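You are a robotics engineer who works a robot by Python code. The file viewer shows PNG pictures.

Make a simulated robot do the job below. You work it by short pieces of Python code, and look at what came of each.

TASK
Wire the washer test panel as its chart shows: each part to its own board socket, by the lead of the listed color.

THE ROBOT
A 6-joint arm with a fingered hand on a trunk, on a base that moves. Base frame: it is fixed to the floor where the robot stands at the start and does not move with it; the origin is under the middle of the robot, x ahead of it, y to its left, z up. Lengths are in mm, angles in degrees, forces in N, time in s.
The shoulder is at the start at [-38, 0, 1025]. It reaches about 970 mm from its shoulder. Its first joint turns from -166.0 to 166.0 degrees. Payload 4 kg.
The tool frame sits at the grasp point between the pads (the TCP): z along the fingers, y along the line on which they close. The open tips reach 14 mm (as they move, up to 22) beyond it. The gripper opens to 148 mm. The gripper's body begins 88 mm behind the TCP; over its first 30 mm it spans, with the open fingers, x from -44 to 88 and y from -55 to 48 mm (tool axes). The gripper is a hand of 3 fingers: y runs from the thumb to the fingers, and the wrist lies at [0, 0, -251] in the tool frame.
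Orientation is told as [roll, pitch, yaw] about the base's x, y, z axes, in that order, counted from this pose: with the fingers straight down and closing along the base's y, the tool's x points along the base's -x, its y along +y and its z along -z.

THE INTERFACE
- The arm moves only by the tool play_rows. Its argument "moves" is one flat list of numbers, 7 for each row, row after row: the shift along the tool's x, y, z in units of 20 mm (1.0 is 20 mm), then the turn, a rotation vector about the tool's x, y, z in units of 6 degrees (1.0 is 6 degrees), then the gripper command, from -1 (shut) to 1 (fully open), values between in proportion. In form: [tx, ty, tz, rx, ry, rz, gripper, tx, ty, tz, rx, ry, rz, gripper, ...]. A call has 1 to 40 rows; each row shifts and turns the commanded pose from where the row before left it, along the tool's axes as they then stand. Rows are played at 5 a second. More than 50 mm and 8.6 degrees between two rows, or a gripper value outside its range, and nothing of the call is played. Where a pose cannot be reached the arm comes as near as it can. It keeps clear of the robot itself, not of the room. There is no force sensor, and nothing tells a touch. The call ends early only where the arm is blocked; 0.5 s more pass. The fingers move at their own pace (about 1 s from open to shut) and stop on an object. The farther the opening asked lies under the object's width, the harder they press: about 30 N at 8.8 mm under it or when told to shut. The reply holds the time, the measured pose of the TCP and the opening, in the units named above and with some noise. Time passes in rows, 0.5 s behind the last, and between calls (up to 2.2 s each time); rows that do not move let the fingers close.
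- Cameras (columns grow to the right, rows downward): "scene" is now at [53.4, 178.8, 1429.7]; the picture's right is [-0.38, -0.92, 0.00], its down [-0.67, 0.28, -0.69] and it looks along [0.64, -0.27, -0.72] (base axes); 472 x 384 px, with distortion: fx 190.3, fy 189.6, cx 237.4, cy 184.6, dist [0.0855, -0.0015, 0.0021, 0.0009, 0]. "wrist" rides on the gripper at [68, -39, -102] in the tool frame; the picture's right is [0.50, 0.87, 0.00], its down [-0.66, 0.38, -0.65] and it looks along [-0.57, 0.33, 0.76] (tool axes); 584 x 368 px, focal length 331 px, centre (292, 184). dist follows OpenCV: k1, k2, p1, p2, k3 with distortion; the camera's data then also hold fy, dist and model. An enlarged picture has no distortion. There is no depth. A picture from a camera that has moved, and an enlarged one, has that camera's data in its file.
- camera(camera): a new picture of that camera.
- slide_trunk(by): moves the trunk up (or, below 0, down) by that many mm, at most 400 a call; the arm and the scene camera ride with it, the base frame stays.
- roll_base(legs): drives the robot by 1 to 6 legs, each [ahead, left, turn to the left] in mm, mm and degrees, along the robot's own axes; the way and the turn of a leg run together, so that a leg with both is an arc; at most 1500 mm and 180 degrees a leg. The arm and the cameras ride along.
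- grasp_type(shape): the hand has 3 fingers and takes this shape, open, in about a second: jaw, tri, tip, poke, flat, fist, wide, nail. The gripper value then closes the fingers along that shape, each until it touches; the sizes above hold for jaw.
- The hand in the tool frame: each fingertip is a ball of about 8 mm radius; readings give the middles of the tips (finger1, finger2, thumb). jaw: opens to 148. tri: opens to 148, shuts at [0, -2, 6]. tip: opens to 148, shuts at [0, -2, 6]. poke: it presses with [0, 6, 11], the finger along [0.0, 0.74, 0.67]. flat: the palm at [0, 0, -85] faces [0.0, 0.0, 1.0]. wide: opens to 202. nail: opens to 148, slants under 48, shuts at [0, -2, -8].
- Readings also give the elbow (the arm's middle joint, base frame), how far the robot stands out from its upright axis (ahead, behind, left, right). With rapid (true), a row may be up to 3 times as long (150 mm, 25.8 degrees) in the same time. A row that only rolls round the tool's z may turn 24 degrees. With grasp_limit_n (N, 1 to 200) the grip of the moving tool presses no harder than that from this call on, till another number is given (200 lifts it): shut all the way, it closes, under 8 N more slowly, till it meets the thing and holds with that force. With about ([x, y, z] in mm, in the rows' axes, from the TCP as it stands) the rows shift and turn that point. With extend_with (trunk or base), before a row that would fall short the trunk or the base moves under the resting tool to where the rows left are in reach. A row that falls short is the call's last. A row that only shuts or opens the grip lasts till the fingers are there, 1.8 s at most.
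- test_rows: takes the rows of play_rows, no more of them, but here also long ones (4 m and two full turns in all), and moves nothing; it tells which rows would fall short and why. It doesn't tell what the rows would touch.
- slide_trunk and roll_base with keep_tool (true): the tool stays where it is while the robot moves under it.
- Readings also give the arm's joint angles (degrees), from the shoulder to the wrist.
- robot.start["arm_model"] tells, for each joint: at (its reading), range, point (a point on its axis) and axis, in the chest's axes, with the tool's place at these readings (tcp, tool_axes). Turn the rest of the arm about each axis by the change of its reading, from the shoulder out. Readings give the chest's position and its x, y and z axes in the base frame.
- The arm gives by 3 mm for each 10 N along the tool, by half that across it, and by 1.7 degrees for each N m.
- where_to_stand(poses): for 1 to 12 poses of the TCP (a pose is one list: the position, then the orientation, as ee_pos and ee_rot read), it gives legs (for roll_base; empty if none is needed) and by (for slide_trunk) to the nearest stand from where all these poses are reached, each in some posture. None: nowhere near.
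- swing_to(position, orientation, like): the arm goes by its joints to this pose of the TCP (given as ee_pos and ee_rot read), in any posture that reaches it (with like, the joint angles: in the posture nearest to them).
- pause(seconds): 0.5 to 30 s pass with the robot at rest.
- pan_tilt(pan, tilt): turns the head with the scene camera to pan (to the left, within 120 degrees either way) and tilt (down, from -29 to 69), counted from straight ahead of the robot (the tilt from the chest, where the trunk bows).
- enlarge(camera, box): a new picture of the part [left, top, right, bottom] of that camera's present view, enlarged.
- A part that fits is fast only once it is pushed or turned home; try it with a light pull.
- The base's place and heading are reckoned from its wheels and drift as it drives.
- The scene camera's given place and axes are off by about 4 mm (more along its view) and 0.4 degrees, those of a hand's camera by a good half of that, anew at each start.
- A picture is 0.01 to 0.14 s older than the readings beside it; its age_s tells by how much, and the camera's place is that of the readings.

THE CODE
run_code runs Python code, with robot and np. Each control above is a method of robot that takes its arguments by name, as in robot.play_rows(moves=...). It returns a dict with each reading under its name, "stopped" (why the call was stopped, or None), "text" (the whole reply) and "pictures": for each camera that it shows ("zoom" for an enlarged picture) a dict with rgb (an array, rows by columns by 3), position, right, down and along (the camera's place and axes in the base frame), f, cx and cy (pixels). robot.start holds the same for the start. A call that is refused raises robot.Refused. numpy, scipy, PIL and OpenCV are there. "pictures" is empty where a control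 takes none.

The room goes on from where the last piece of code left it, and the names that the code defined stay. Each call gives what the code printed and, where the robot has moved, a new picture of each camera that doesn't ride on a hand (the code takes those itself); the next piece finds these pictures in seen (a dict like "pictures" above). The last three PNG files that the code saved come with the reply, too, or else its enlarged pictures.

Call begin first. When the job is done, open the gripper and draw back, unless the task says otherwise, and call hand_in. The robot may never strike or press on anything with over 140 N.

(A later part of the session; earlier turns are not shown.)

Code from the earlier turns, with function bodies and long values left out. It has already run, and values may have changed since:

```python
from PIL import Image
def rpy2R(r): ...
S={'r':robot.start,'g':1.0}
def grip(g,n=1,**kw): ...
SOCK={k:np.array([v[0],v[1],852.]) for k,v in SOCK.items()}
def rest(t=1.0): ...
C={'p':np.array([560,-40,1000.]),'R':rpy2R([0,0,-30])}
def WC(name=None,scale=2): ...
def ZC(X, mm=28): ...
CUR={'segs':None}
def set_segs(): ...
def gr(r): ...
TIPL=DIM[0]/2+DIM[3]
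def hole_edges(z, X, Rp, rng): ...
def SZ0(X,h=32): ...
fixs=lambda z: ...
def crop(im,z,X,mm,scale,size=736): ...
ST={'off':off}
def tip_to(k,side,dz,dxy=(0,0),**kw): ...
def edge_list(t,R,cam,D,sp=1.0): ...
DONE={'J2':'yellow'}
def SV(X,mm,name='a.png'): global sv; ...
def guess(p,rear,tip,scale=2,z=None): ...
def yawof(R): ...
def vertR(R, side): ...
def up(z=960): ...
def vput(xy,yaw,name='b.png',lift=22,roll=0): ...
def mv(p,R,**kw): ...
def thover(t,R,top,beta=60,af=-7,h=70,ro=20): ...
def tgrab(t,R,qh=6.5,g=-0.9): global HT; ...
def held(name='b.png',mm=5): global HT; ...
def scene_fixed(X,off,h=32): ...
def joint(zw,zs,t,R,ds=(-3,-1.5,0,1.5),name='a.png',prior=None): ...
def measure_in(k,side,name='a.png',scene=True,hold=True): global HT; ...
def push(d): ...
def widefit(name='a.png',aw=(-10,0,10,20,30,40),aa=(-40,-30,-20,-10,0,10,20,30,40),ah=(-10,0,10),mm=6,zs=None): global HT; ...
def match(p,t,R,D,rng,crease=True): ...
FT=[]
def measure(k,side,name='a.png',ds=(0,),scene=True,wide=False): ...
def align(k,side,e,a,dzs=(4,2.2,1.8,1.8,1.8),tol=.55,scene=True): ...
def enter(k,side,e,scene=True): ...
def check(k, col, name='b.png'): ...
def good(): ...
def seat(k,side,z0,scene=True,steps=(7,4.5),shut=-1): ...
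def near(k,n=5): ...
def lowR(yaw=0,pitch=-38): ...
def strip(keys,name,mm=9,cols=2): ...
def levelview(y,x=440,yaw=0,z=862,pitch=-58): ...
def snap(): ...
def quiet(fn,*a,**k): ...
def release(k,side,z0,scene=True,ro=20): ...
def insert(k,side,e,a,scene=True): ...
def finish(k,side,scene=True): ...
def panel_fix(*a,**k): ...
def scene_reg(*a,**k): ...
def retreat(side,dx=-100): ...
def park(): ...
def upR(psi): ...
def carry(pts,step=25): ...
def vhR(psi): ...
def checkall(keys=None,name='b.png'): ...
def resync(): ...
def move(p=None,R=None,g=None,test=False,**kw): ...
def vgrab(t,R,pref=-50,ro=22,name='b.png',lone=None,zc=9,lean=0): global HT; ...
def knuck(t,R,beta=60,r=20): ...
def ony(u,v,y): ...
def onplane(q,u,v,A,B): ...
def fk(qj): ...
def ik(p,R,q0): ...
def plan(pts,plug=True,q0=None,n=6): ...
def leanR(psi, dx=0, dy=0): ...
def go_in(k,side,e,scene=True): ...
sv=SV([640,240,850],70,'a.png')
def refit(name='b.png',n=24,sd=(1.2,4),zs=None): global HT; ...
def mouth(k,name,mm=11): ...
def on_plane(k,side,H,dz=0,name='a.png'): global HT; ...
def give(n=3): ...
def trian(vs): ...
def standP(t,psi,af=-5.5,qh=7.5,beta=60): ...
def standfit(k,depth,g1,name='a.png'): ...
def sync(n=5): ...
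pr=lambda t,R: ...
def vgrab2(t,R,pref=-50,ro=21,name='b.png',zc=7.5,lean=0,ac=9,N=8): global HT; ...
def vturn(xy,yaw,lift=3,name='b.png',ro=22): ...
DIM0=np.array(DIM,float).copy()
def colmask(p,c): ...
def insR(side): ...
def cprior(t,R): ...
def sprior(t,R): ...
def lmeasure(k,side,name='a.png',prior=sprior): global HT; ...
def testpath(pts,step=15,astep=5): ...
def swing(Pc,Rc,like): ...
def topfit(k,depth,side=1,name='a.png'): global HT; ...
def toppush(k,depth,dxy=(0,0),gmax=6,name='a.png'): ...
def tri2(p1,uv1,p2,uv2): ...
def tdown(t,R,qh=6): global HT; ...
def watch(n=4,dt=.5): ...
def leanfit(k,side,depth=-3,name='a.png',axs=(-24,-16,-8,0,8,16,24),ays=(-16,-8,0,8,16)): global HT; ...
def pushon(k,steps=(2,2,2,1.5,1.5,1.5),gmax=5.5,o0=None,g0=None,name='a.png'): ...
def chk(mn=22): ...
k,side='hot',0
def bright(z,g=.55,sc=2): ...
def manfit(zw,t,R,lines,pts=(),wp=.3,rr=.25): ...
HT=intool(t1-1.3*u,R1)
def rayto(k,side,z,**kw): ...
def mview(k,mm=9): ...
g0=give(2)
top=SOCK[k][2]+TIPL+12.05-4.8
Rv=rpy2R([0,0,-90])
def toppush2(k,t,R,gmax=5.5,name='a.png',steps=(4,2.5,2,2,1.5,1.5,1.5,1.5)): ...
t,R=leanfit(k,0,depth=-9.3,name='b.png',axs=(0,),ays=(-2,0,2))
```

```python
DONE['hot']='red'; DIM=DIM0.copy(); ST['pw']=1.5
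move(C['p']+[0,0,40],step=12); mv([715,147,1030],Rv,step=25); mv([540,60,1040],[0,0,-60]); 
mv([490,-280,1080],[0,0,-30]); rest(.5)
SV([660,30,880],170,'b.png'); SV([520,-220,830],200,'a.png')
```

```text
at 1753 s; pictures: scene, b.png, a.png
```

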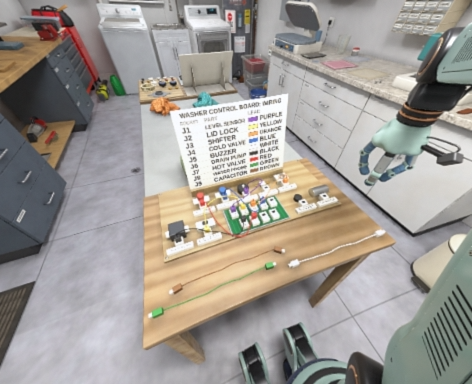

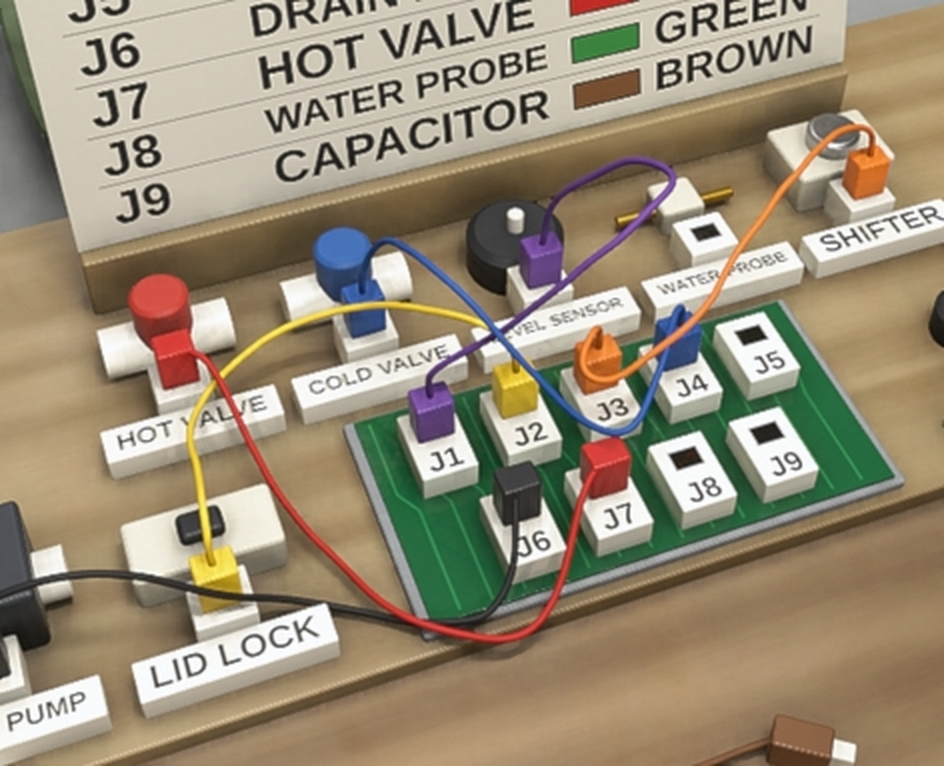

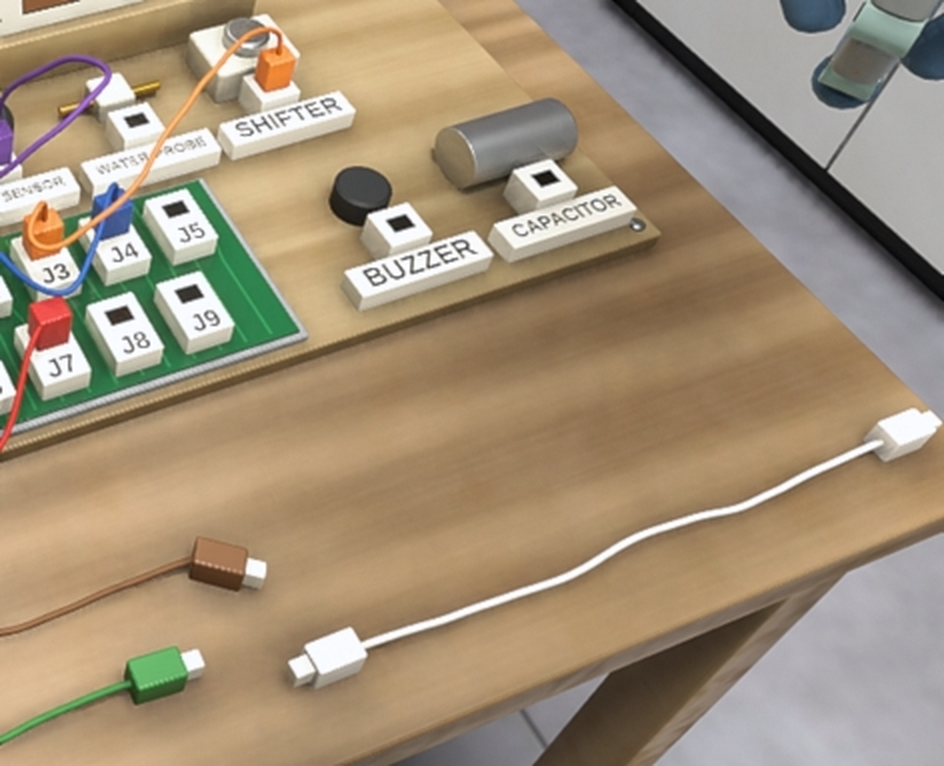

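```python
ST['col']='green'; FT.clear(); ST['off']=np.zeros(3); ST['pw']=1.5
t,R=guess(sv,(130,684),(203,660)); knuck(t,R,58)
mv([500,-60,1000],[0,0,0],g=gr(24)); mv([480,20,960],[0,0,0])
t,R=thover(t,R,'thumb',beta=58); WC('b.png')
```

```text
[452.04   3.86 828.2 ] -92.6 34.8
[[435.0, 13.0, 825.0], [426.0, 32.0, 830.0], [409.0, 63.0, 836.0], [422.0, 101.0, 868.0]]
[[470.0, 11.0, 825.0], [481.0, 29.0, 830.0], [500.0, 58.0, 836.0], [491.0, 98.0, 868.0]]
plug [450.74   6.41 830.23] [  0.41  -0.58 -93.83] (0.89, 49, [49])
at 1760 s; pictures: scene, a.png, b.png
```

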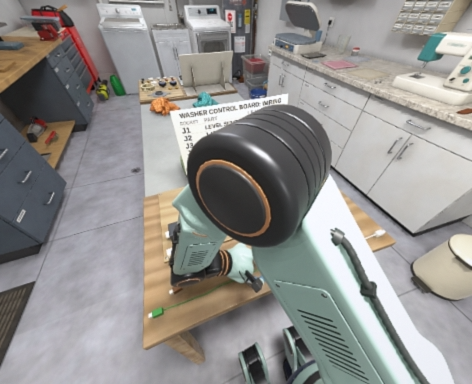

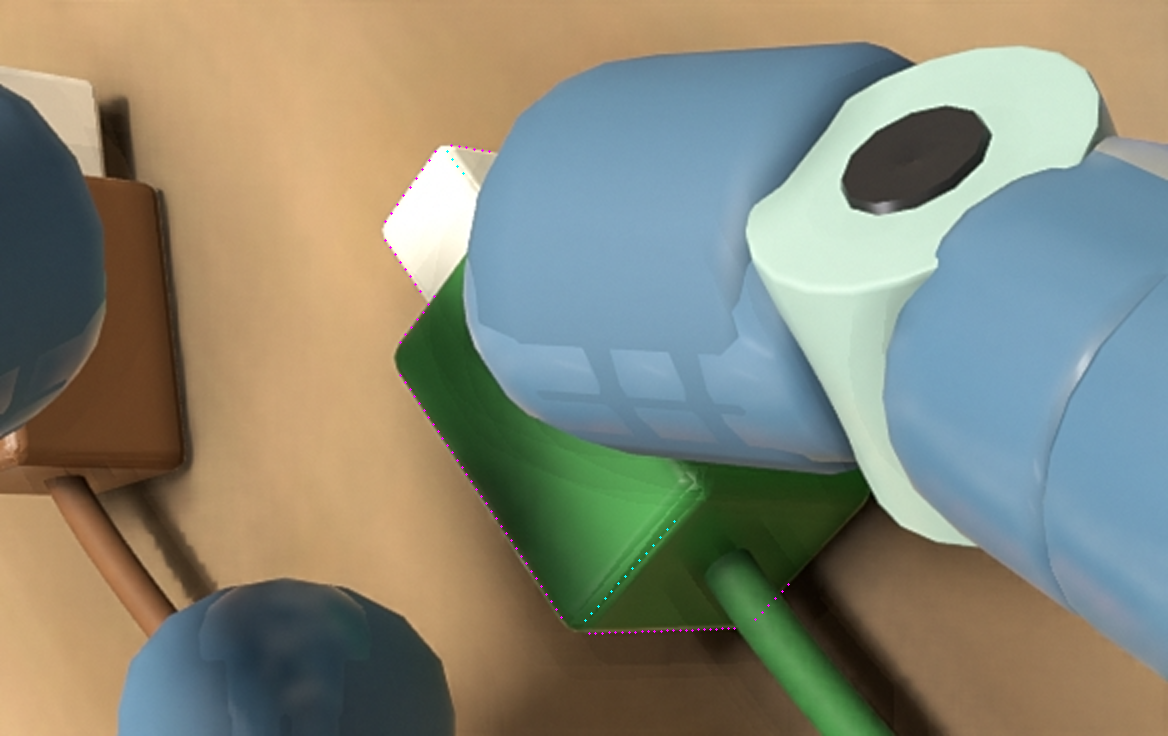

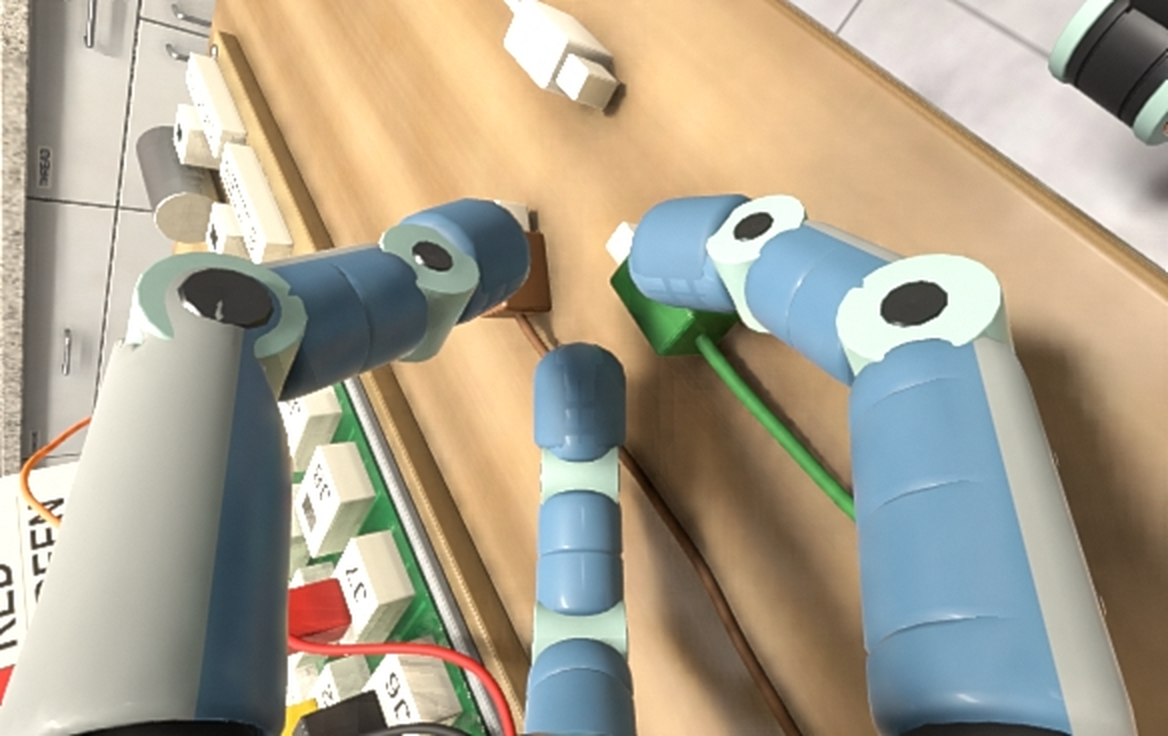

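```python
t,R=tdown(t,R,6)
grip(-0.91,grasp_limit_n=7); watch(2); move(C['p']+[0,0,7],step=3); watch(1); held('b.png')
grip(-0.91,grasp_limit_n=10); rest(3); watch(1); held('b.png')
```

```text
plug [451.11   5.96 828.67] [ -0.01  -0.56 -94.38] (0.93, 79, [79])
plug [452.07   5.08 827.15] [  0.41  -0.71 -94.57] (0.94, 68, [68])
open [[-9.1, -17.5, 1.8], [-7.7, 16.2, 0.8], [7.0, -1.2, 23.9]] [[16.5, 7.8, 4.3], [-17.2, 7.6, 6.0], [0.4, -19.7, 5.9]]
14.2 [[13.1, 5.1, 4.7], [-12.0, 5.2, 4.3], [-0.3, -10.1, 4.1]]
14.3 [[13.1, 5.1, 4.7], [-12.0, 5.2, 4.3], [-0.3, -10.1, 4.1]]
14.5 [[13.1, 5.6, 5.4], [-11.9, 6.3, 5.2], [-0.3, -10.1, 4.1]]
held [-0.46  2.83 11.1 ] lean 28.6 [[-6.3, -13.6, 0.2], [-6.9, 11.4, -0.1], [0.0, -0.3, 14.7]] 14.5
15.1 [[13.1, 5.6, 5.4], [-11.9, 6.3, 5.2], [0.4, -11.6, 4.1]]
held [-0.4   2.97 10.72] lean 28.4 [[-5.9, -13.5, 0.1], [-6.5, 11.5, -0.2], [1.1, -0.9, 16.0]] 15.1
at 1771 s; pictures: scene, a.png, b.png
```

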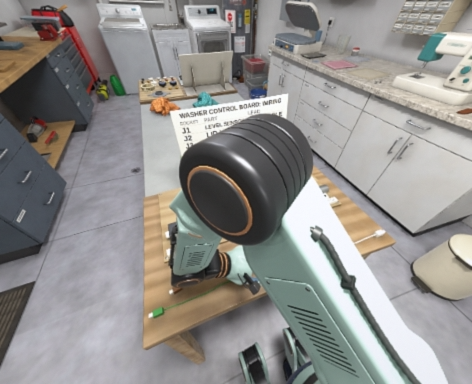

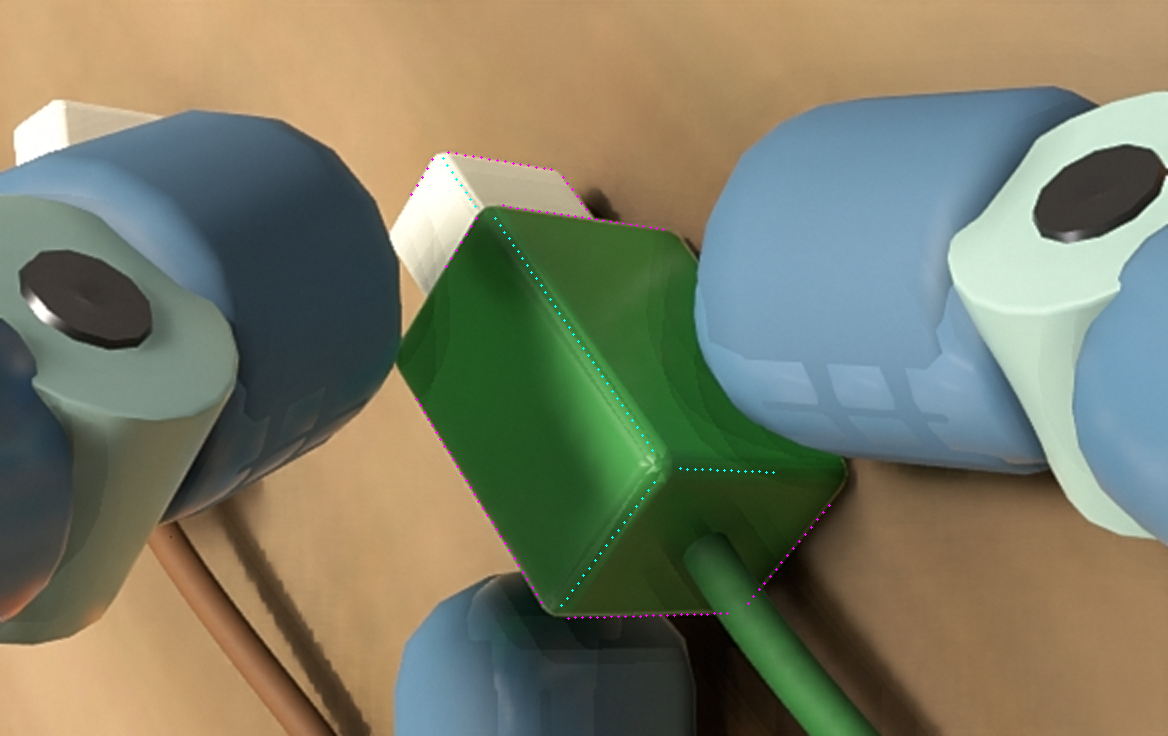

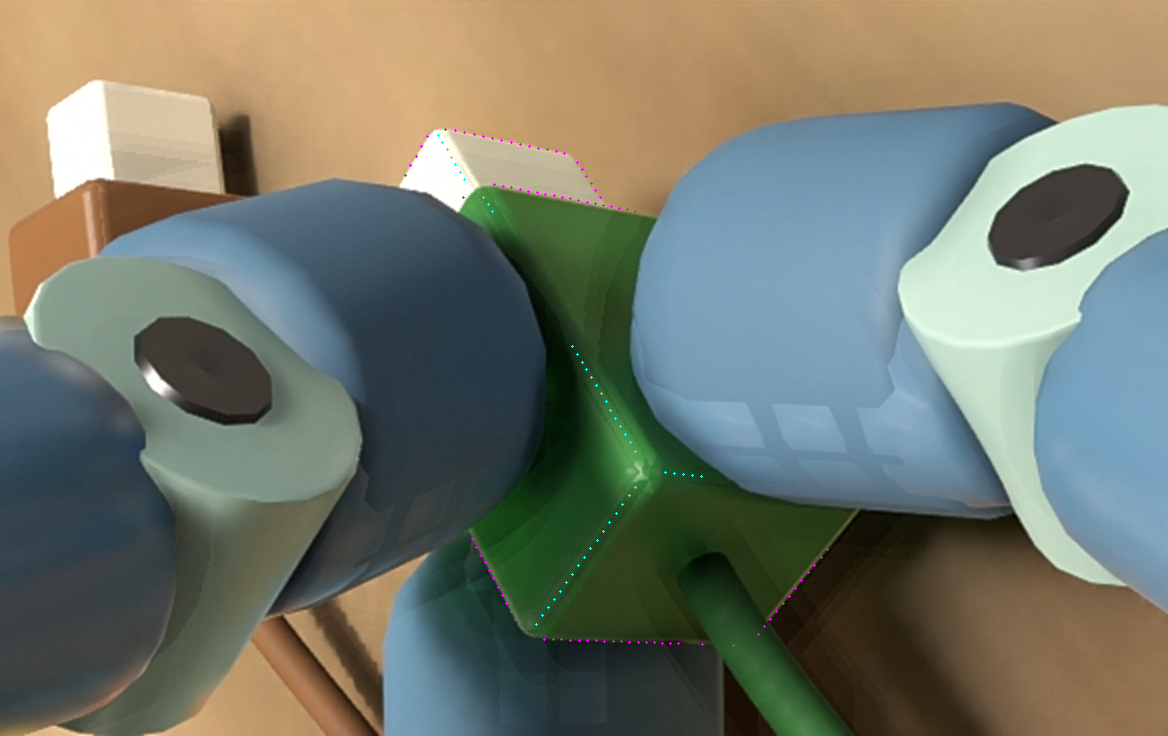

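```python
t=C['p']+C['R']@HT[0]; R=C['R']@HT[1]
path=[((458,0,865),R),((490,-70,875),R),((520,-140,875),R),((530,-95,900),270),((548,-60,897),270)]
plan(path)
for p_ in path: carry([p_],step=15); chk()
rest(.5); held('b.png'); SV([540,60,850],200,'a.png')
```

```text
[458.   8. 873.] [-35.  24. 127. -48.  75. -12.] margin 20 err 0.0
[490. -62. 883.] [-23.  21. 128. -56.  72. -17.] margin 19 err 0.0
[ 520. -132.  883.] [-12.  21. 127. -64.  68. -22.] margin 19 err 0.0
[ 530. -103.  908.] [  32.   13.  116.   33.   63. -143.] margin 19 err 0.0
[548. -68. 905.] [  27.   12.  116.   35.   61. -139.] margin 29 err 0.0
held [-0.26  3.31 11.39] lean 25.6 [[-7.0, -12.0, 0.0], [-6.8, 11.7, 0.0], [-0.1, -0.8, 16.6]] 14.1
at 1780 s; pictures: scene, b.png, a.png
```

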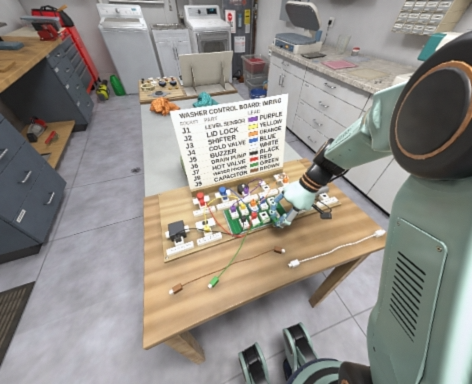

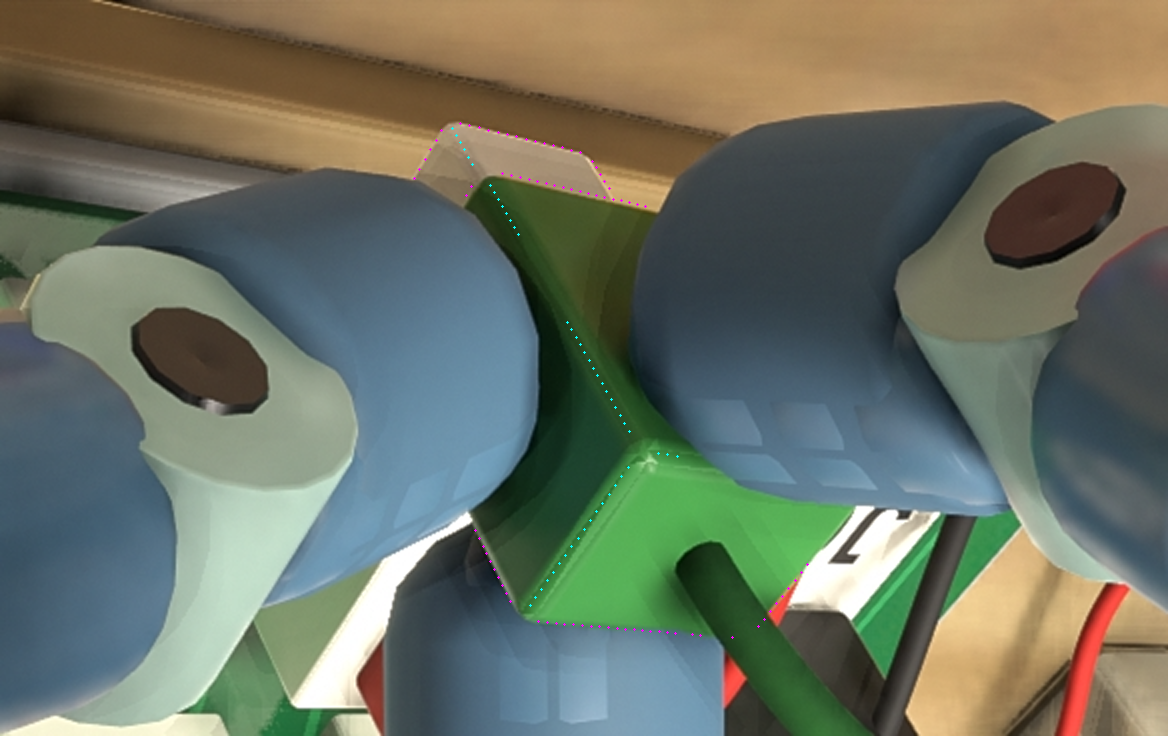

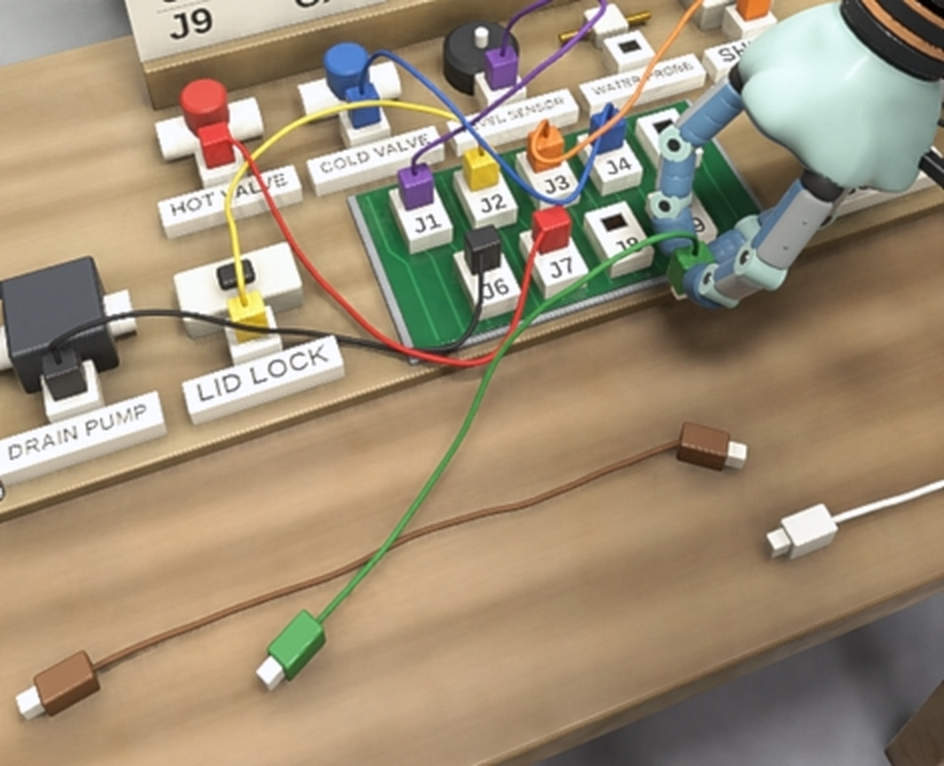

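```python
k,side='J8',-1; FT.clear(); ST['off']=np.zeros(3)
tip_to(k,side,10,dxy=(-50,0),step=15); tip_to(k,side,9,step=8); rest(.5); chk()
e,a=quiet(measure,k,side,wide=True)
if ST['q'][0]>.5: e,a=quiet(align,k,side,e,a); chk()
z_,im=mview(k); Image.fromarray(im).save('b.png')
```

```text
off [-0.9  0.7 -0.2] {'J8': 43, 'J9': 56, 'J5': 12} TIP [ 0.32 -1.21  9.49] TILT [ 0.73 -0.16  0.06] fingers [[-6.4, -13.0, 0.2], [-5.9, 12.0, 0.6], [-0.5, 0.1, 13.9]] w 12.7
   q (0.66, 78, [39, 39])
  off [-1.5  0.4  0.1] {'J8': 31, 'J9': 56} TIP [0.71 0.43 3.6 ] TILT [ 0.7  -0.05  0.07] fingers [[-6.5, -13.1, 0.3], [-6.1, 11.9, 0.7], [-0.6, -0.0, 14.0]] w 12.7
   q (0.66, 78, [38, 40])
  off [-2.   0.1 -0.3] {'J8': 30, 'J9': 55} TIP [0.7  0.43 2.56] TILT [ 0.52 -0.02  0.01] fingers [[-6.5, -13.2, 0.4], [-6.1, 11.8, 0.8], [-0.6, -0.1, 14.1]] w 12.7
   q (0.6, 71, [36, 35])
  off [-1.4  0.5  0. ] {'J8': 20, 'J9': 56} TIP [-0.36 -0.22  1.36] TILT [0.61 0.   0.29] fingers [[-6.6, -13.2, 0.4], [-6.2, 11.8, 0.9], [-0.7, -0.2, 14.1]] w 12.7
   q (0.64, 76, [37, 39])
at 1786 s; pictures: scene, a.png, b.png
```

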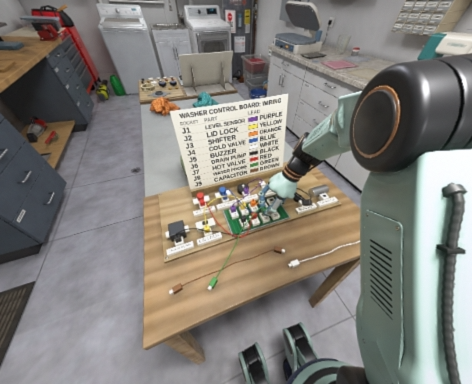

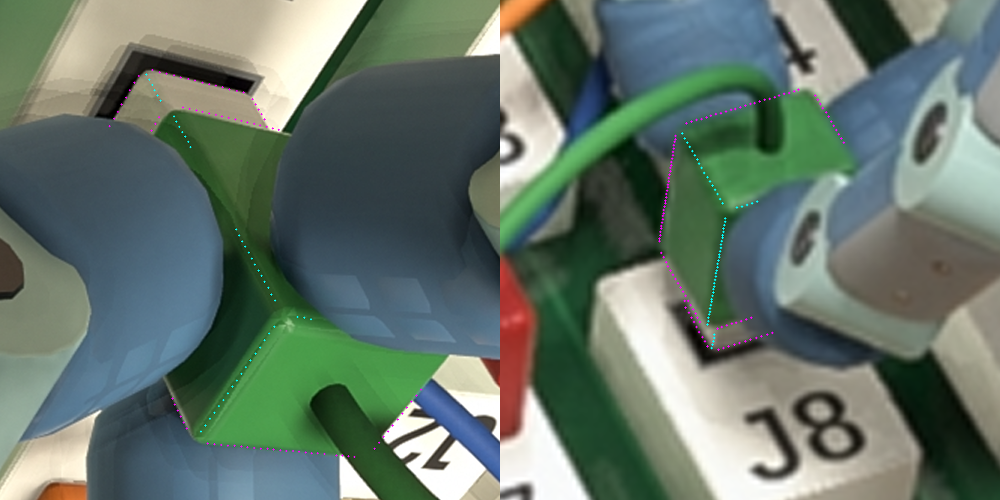

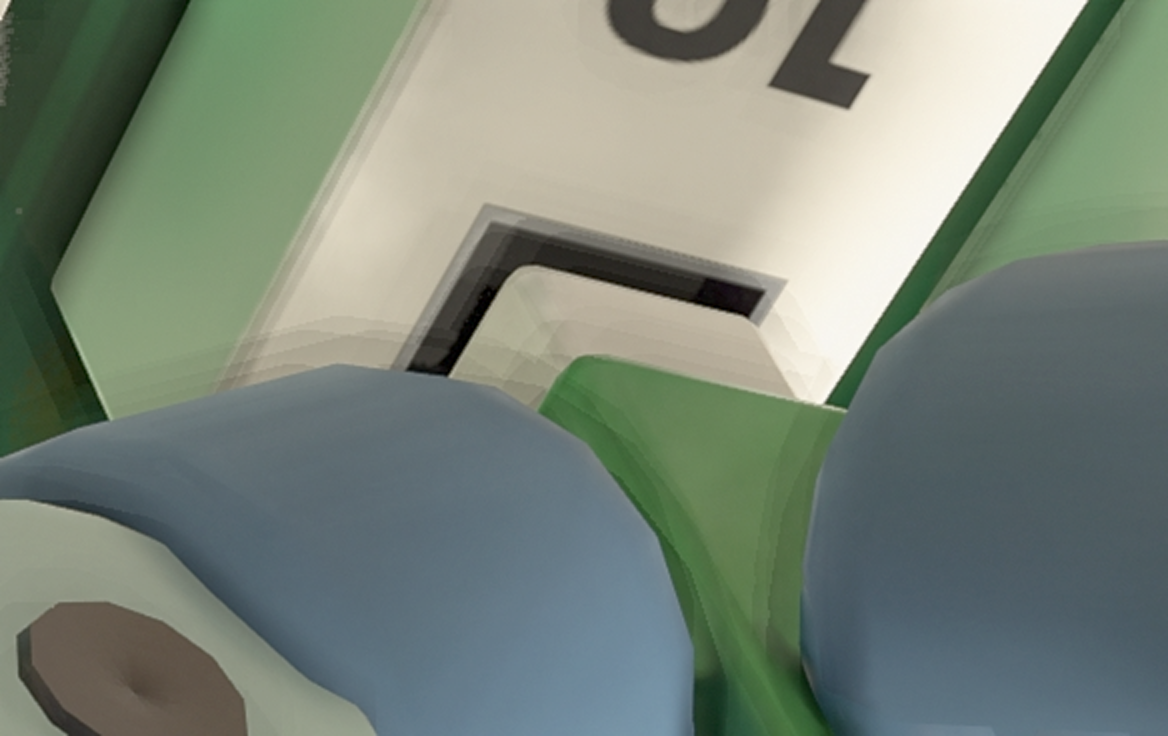

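```python
def steps(k,mvs,mm=8):
    ims=[]
    for d in mvs:
        move(C['p']+np.array(d,float),n=2); g=give(2)-ST['g0']; print(d,'give',g.round(1),S['r']['fingertips'])
        z=ZC(SOCK[k]+ST['off']+[0,0,1],mm); ims.append(bright(z,.7,2)[110:510,250:950])
    Image.fromarray(np.vstack(ims)).save('a.png')
ST['g0']=give(3)
steps(k,[(-.3,0,-1.5),(.45,.7,-1.0)])
```

```text
(-0.3, 0, -1.5) give [-1.8  0.1 -1.3] [[13.4, 5.1, 5.0], [-11.6, 4.8, 5.1], [0.2, -9.7, 4.5]]
(0.45, 0.7, -1.0) give [-2.  -0.8 -0.6] [[12.3, 4.0, 5.6], [-11.9, 4.0, 5.3], [0.2, -9.7, 4.5]]
at 1791 s; pictures: scene, a.png
```

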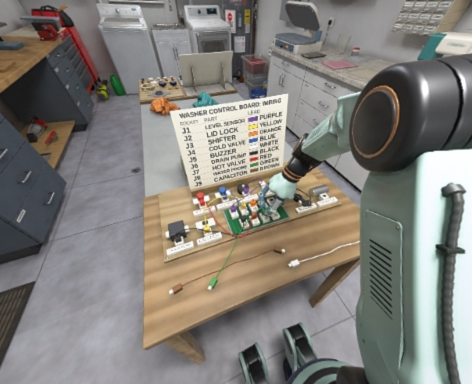

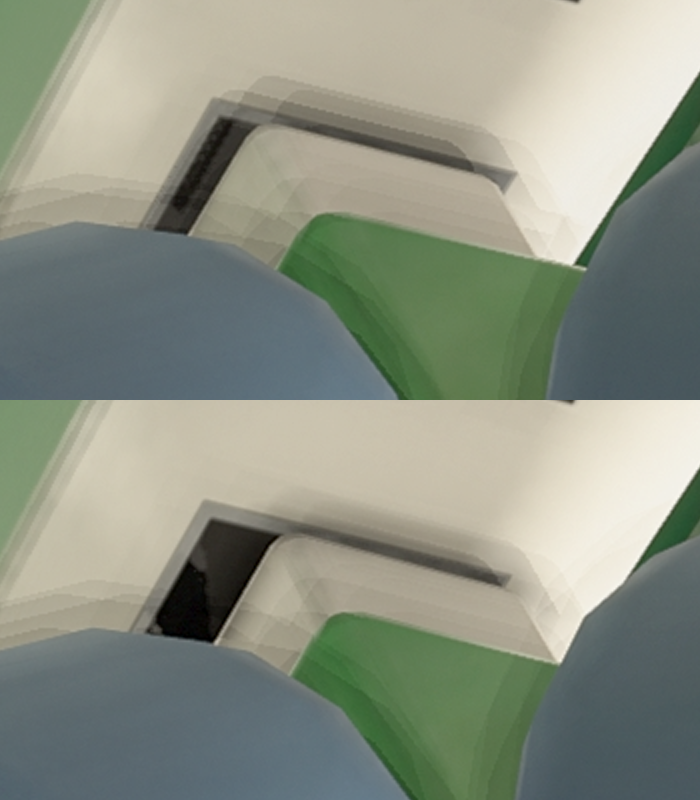

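```python
move(C['p']+[0,-.5,3.5],n=3); rest(.5); chk()
e,a=quiet(measure,k,side,'b.png',wide=True); print(give(3)-ST['g0'])
```

```text
off [-1.5 -0.2  0.5] {'J8': 28, 'J9': 56} TIP [0.26 2.09 2.2 ] TILT [ 3.05 -1.38  0.35] fingers [[-5.6, -11.9, 1.4], [-5.2, 12.3, 1.8], [-2.2, 0.6, 14.4]] w 11.8
   q (0.63, 73, [33, 40])
[-1.5  0.6 -1.5]
at 1793 s; pictures: scene, b.png
```

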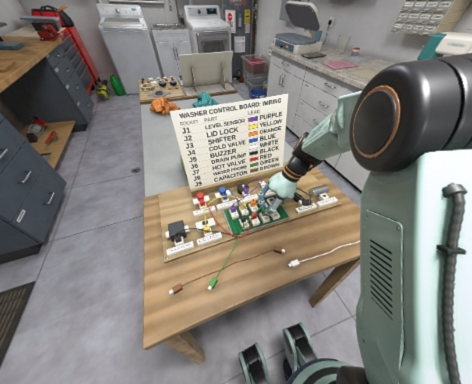

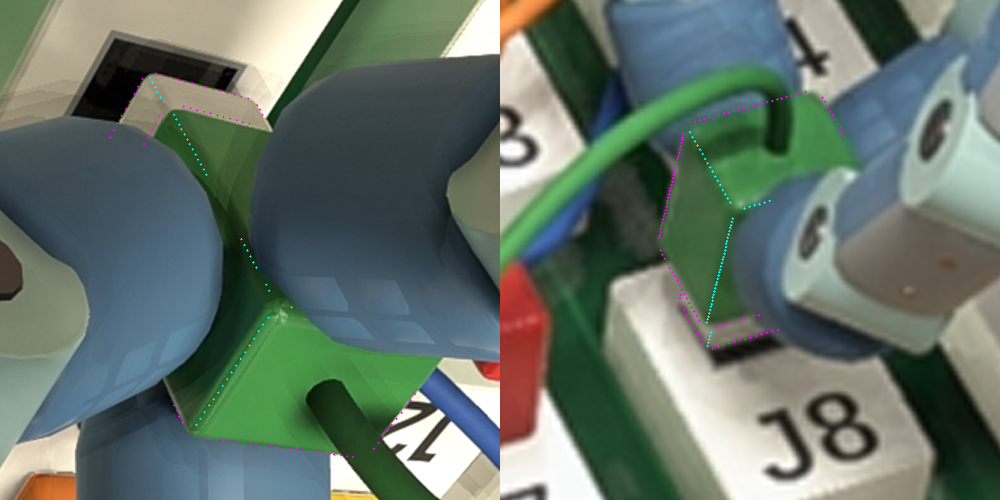

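```python
e,a=quiet(align,k,side,e,a,dzs=(2.6,1.8,1.4,1.2),tol=.5); chk()
z_,im=mview(k); Image.fromarray(im).save('b.png')
```

```text
off [-1.   0.3 -0. ] {'J8': 27, 'J9': 56} TIP [-0.5  -0.4   3.09] TILT [0.11 0.15 0.34] fingers [[-5.7, -11.9, 1.4], [-5.3, 12.3, 2.0], [-2.3, 0.4, 14.4]] w 11.8
   q (0.53, 61, [33, 28])
at 1795 s; pictures: scene, a.png, b.png
```

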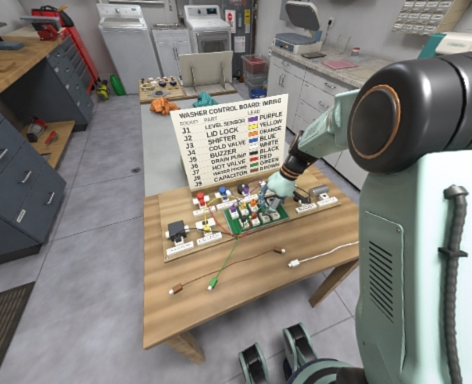

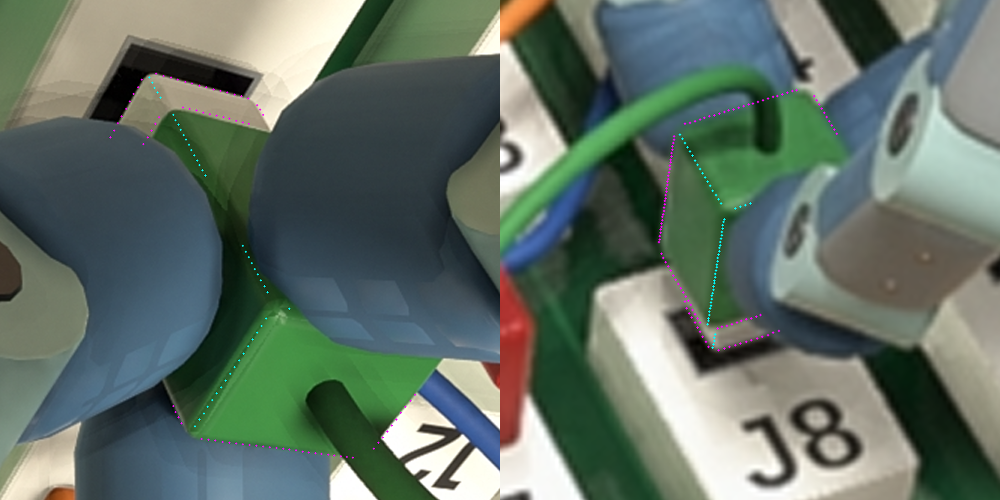

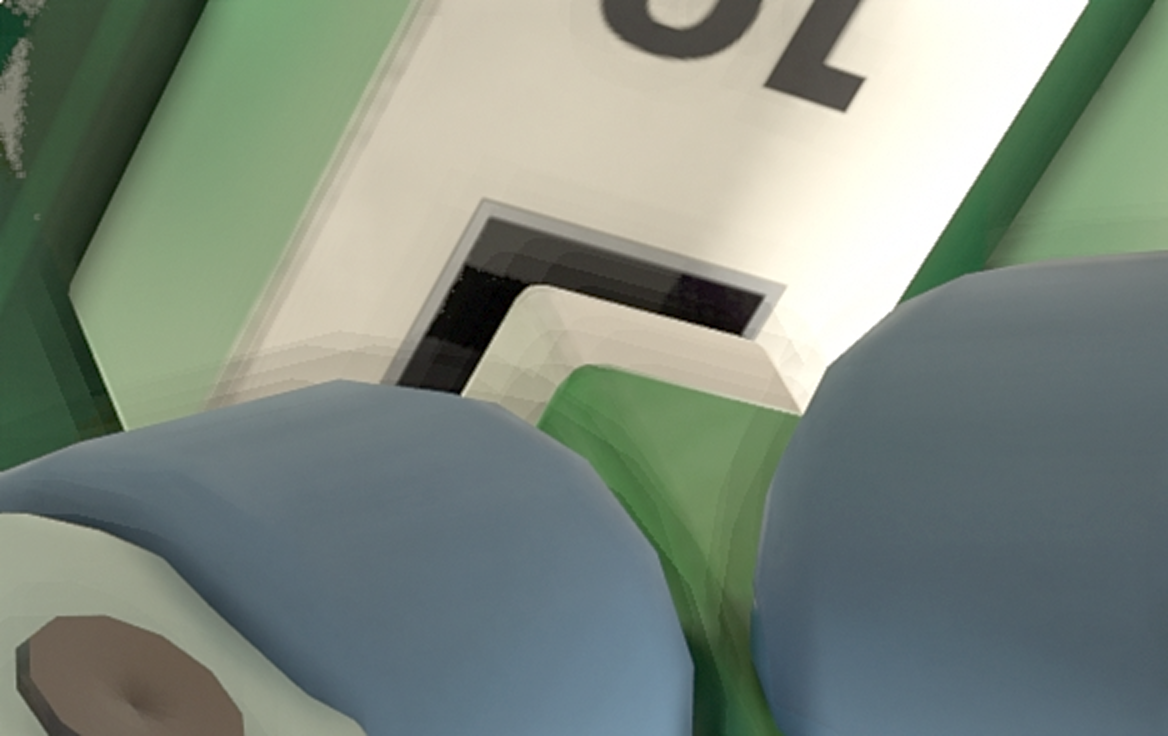

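```python
u=SOCK[k]+ST['off']-np.array(z_['position']); print(u/abs(u[2]))
ST['g0']=give(3)
steps(k,[(.3,.2,-1.2),(0,0,-.9)]); e,a=quiet(measure,k,side,'b.png')
```

```text
[ 0.56  0.71 -1.  ]
(0.3, 0.2, -1.2) give [ 0.1 -0.1  0.6] [[12.3, 4.0, 5.6], [-11.9, 4.0, 5.3], [-0.4, -9.0, 3.5]]
(0, 0, -0.9) give [ 0.9  0.1 -0.4] [[12.3, 4.0, 5.6], [-11.9, 4.0, 5.3], [-0.4, -9.0, 3.5]]
  off [-1.8 -0.1 -0.2] {'J8': 27, 'J9': 55} TIP [0.68 0.3  1.11] TILT [0.14 0.17 0.29] fingers [[-5.7, -12.0, 1.4], [-5.4, 12.2, 2.0], [-2.4, 0.4, 14.5]] w 11.8
   q (0.59, 69, [34, 35])
at 1799 s; pictures: scene, a.png, b.png
```

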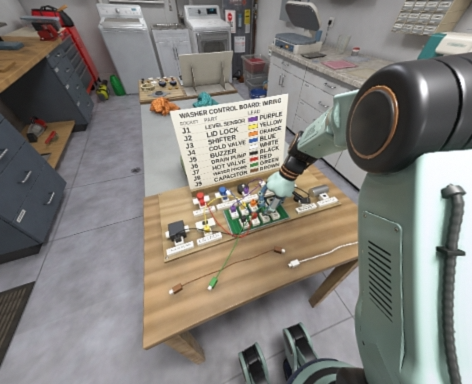

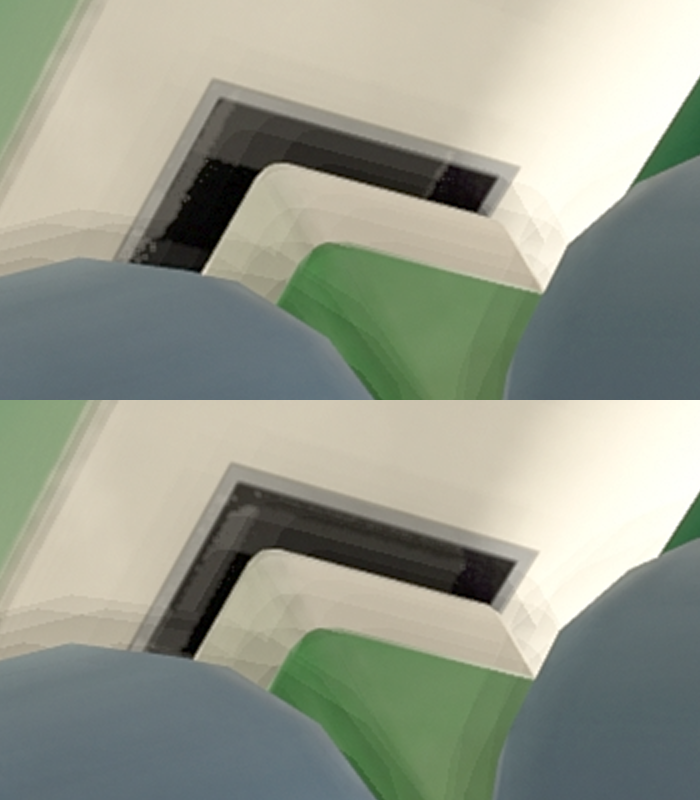

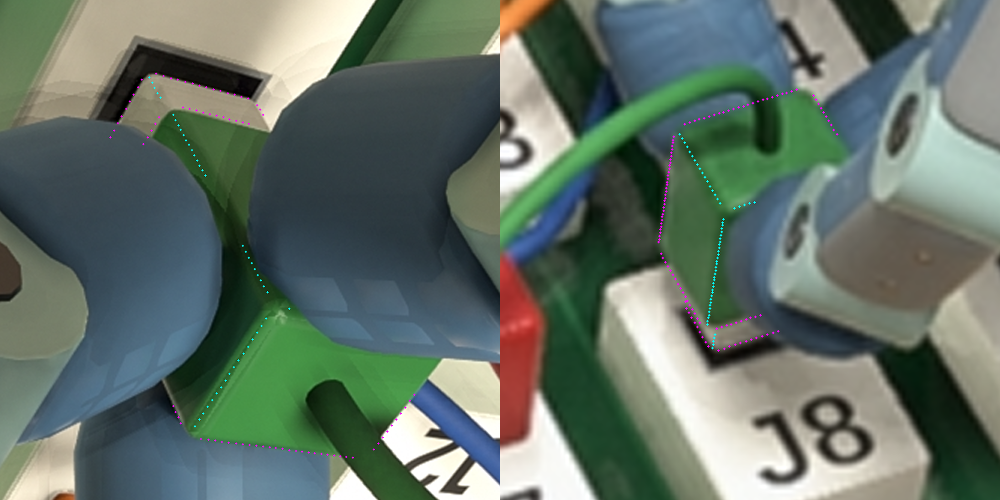

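```python
steps(k,[(-.6,-.3,-.7)]); e,a=quiet(measure,k,side,'b.png')
```

```text
(-0.6, -0.3, -0.7) give [ 0.8  0.9 -0.9] [[12.3, 4.0, 5.6], [-11.9, 4.0, 5.3], [-0.4, -9.0, 3.5]]
  off [-1.5  0.   0.4] {'J9': 56} TIP [-0.33 -0.3  -0.01] TILT [ 0.43 -0.14  0.37] fingers [[-5.6, -11.8, 1.2], [-5.1, 12.4, 1.8], [-2.2, 0.6, 14.2]] w 11.8
   q (0.63, 73, [34, 39])
at 1801 s; pictures: scene, a.png, b.png
```

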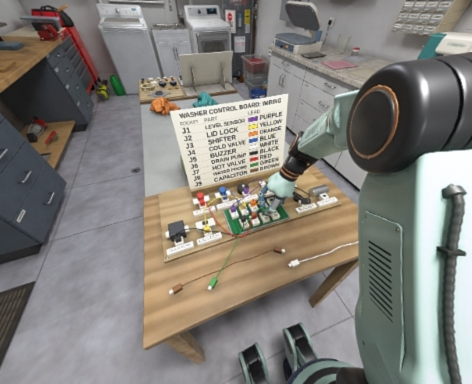

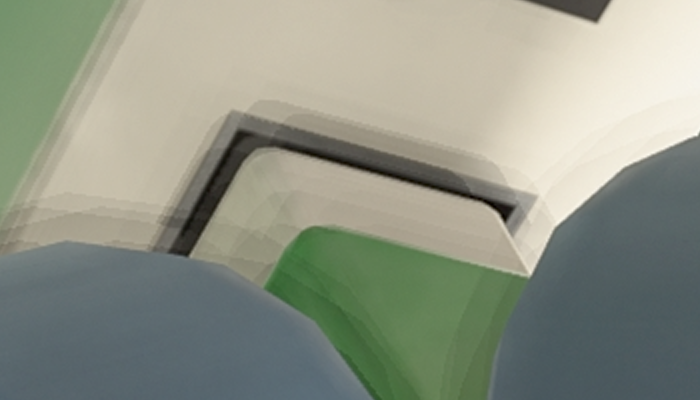

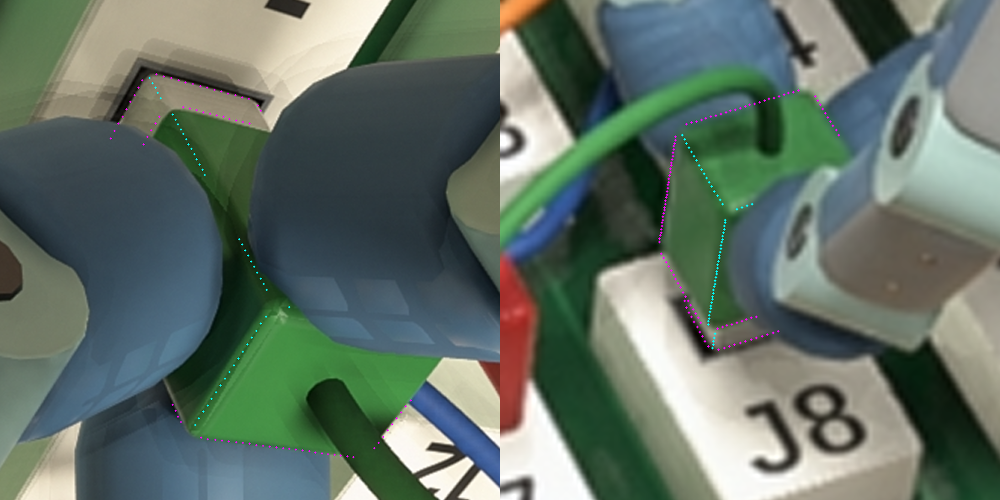

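```python
steps(k,[(.45,.45,-1.0),(0,0,-1.2)]); e,a=quiet(measure,k,side,'b.png')
```

```text
(0.45, 0.45, -1.0) give [-0.4  0.2 -1.1] [[12.3, 4.0, 5.6], [-11.9, 4.0, 5.3], [-0.4, -9.0, 3.5]]
(0, 0, -1.2) give [ 1.3  0.3 -1.2] [[12.3, 4.0, 5.6], [-11.9, 4.0, 5.3], [-0.4, -9.0, 3.5]]
  off [-1.2 -0.1 -0.3] {'J8': 22, 'J9': 56} TIP [ 0.8   0.2  -1.48] TILT [-0.35 -1.71 -0.35] fingers [[-5.9, -12.0, 1.6], [-4.7, 12.2, 1.9], [-2.1, 0.4, 14.5]] w 11.8
   q (0.82, 72, [28, 44])
at 1804 s; pictures: scene, a.png, b.png
```

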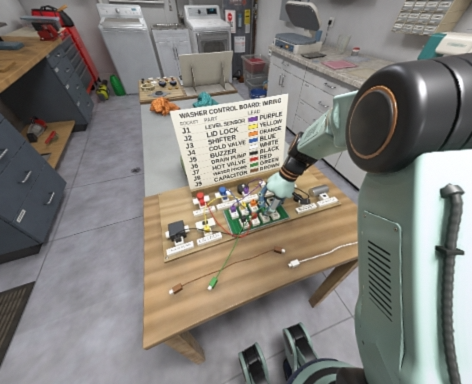

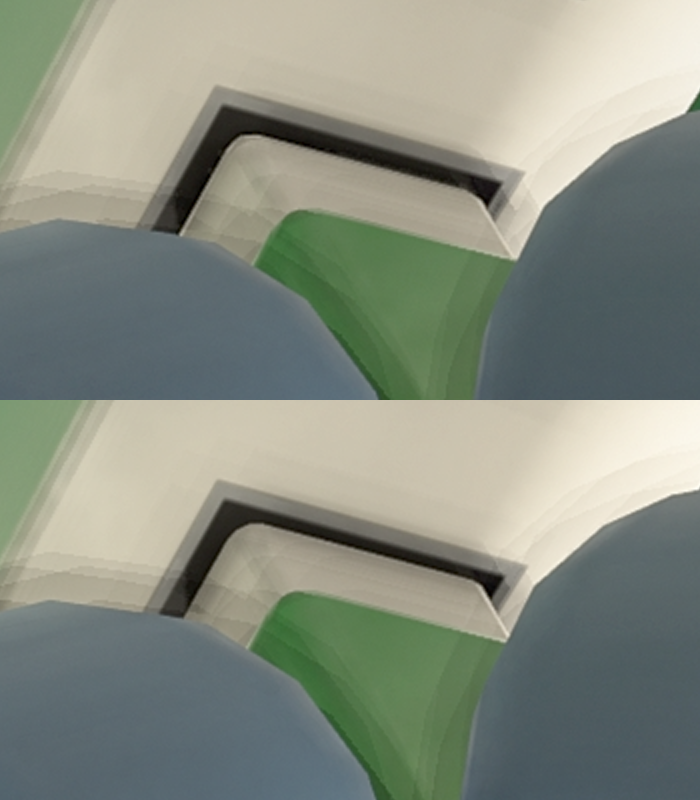

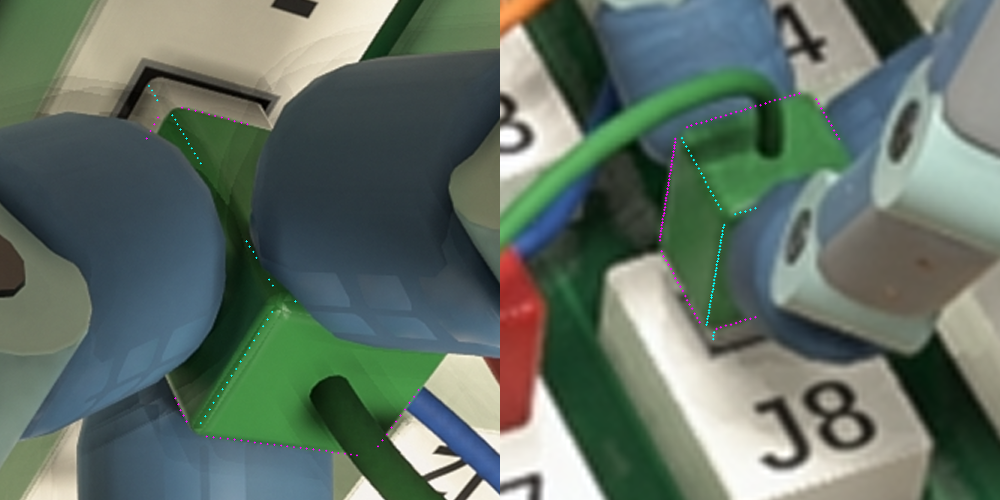

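```python
steps(k,[(.5,.5,-2.0),(0,1.2,-2.0)]); e,a=quiet(measure,k,side,'b.png')
```

```text
(0.5, 0.5, -2.0) give [-0.1  0.1  0.6] [[12.3, 4.0, 5.6], [-10.9, 4.2, 4.3], [-0.4, -9.0, 3.5]]
(0, 1.2, -2.0) give [ 0.1 -0.8  2.4] [[12.3, 4.0, 5.6], [-10.9, 4.2, 4.3], [-0.4, -9.0, 3.5]]
  off [-1.3  0.9 -2.4] {'J8': 20, 'J9': 56} TIP [ 0.94  0.49 -3.06] TILT [-1.32 -0.76 -0.5 ] fingers [[-5.3, -12.0, 1.7], [-5.6, 11.2, 2.1], [-1.5, 0.5, 14.5]] w 11.9
   q (0.92, 78, [26, 52])
at 1808 s; pictures: scene, a.png, b.png
```

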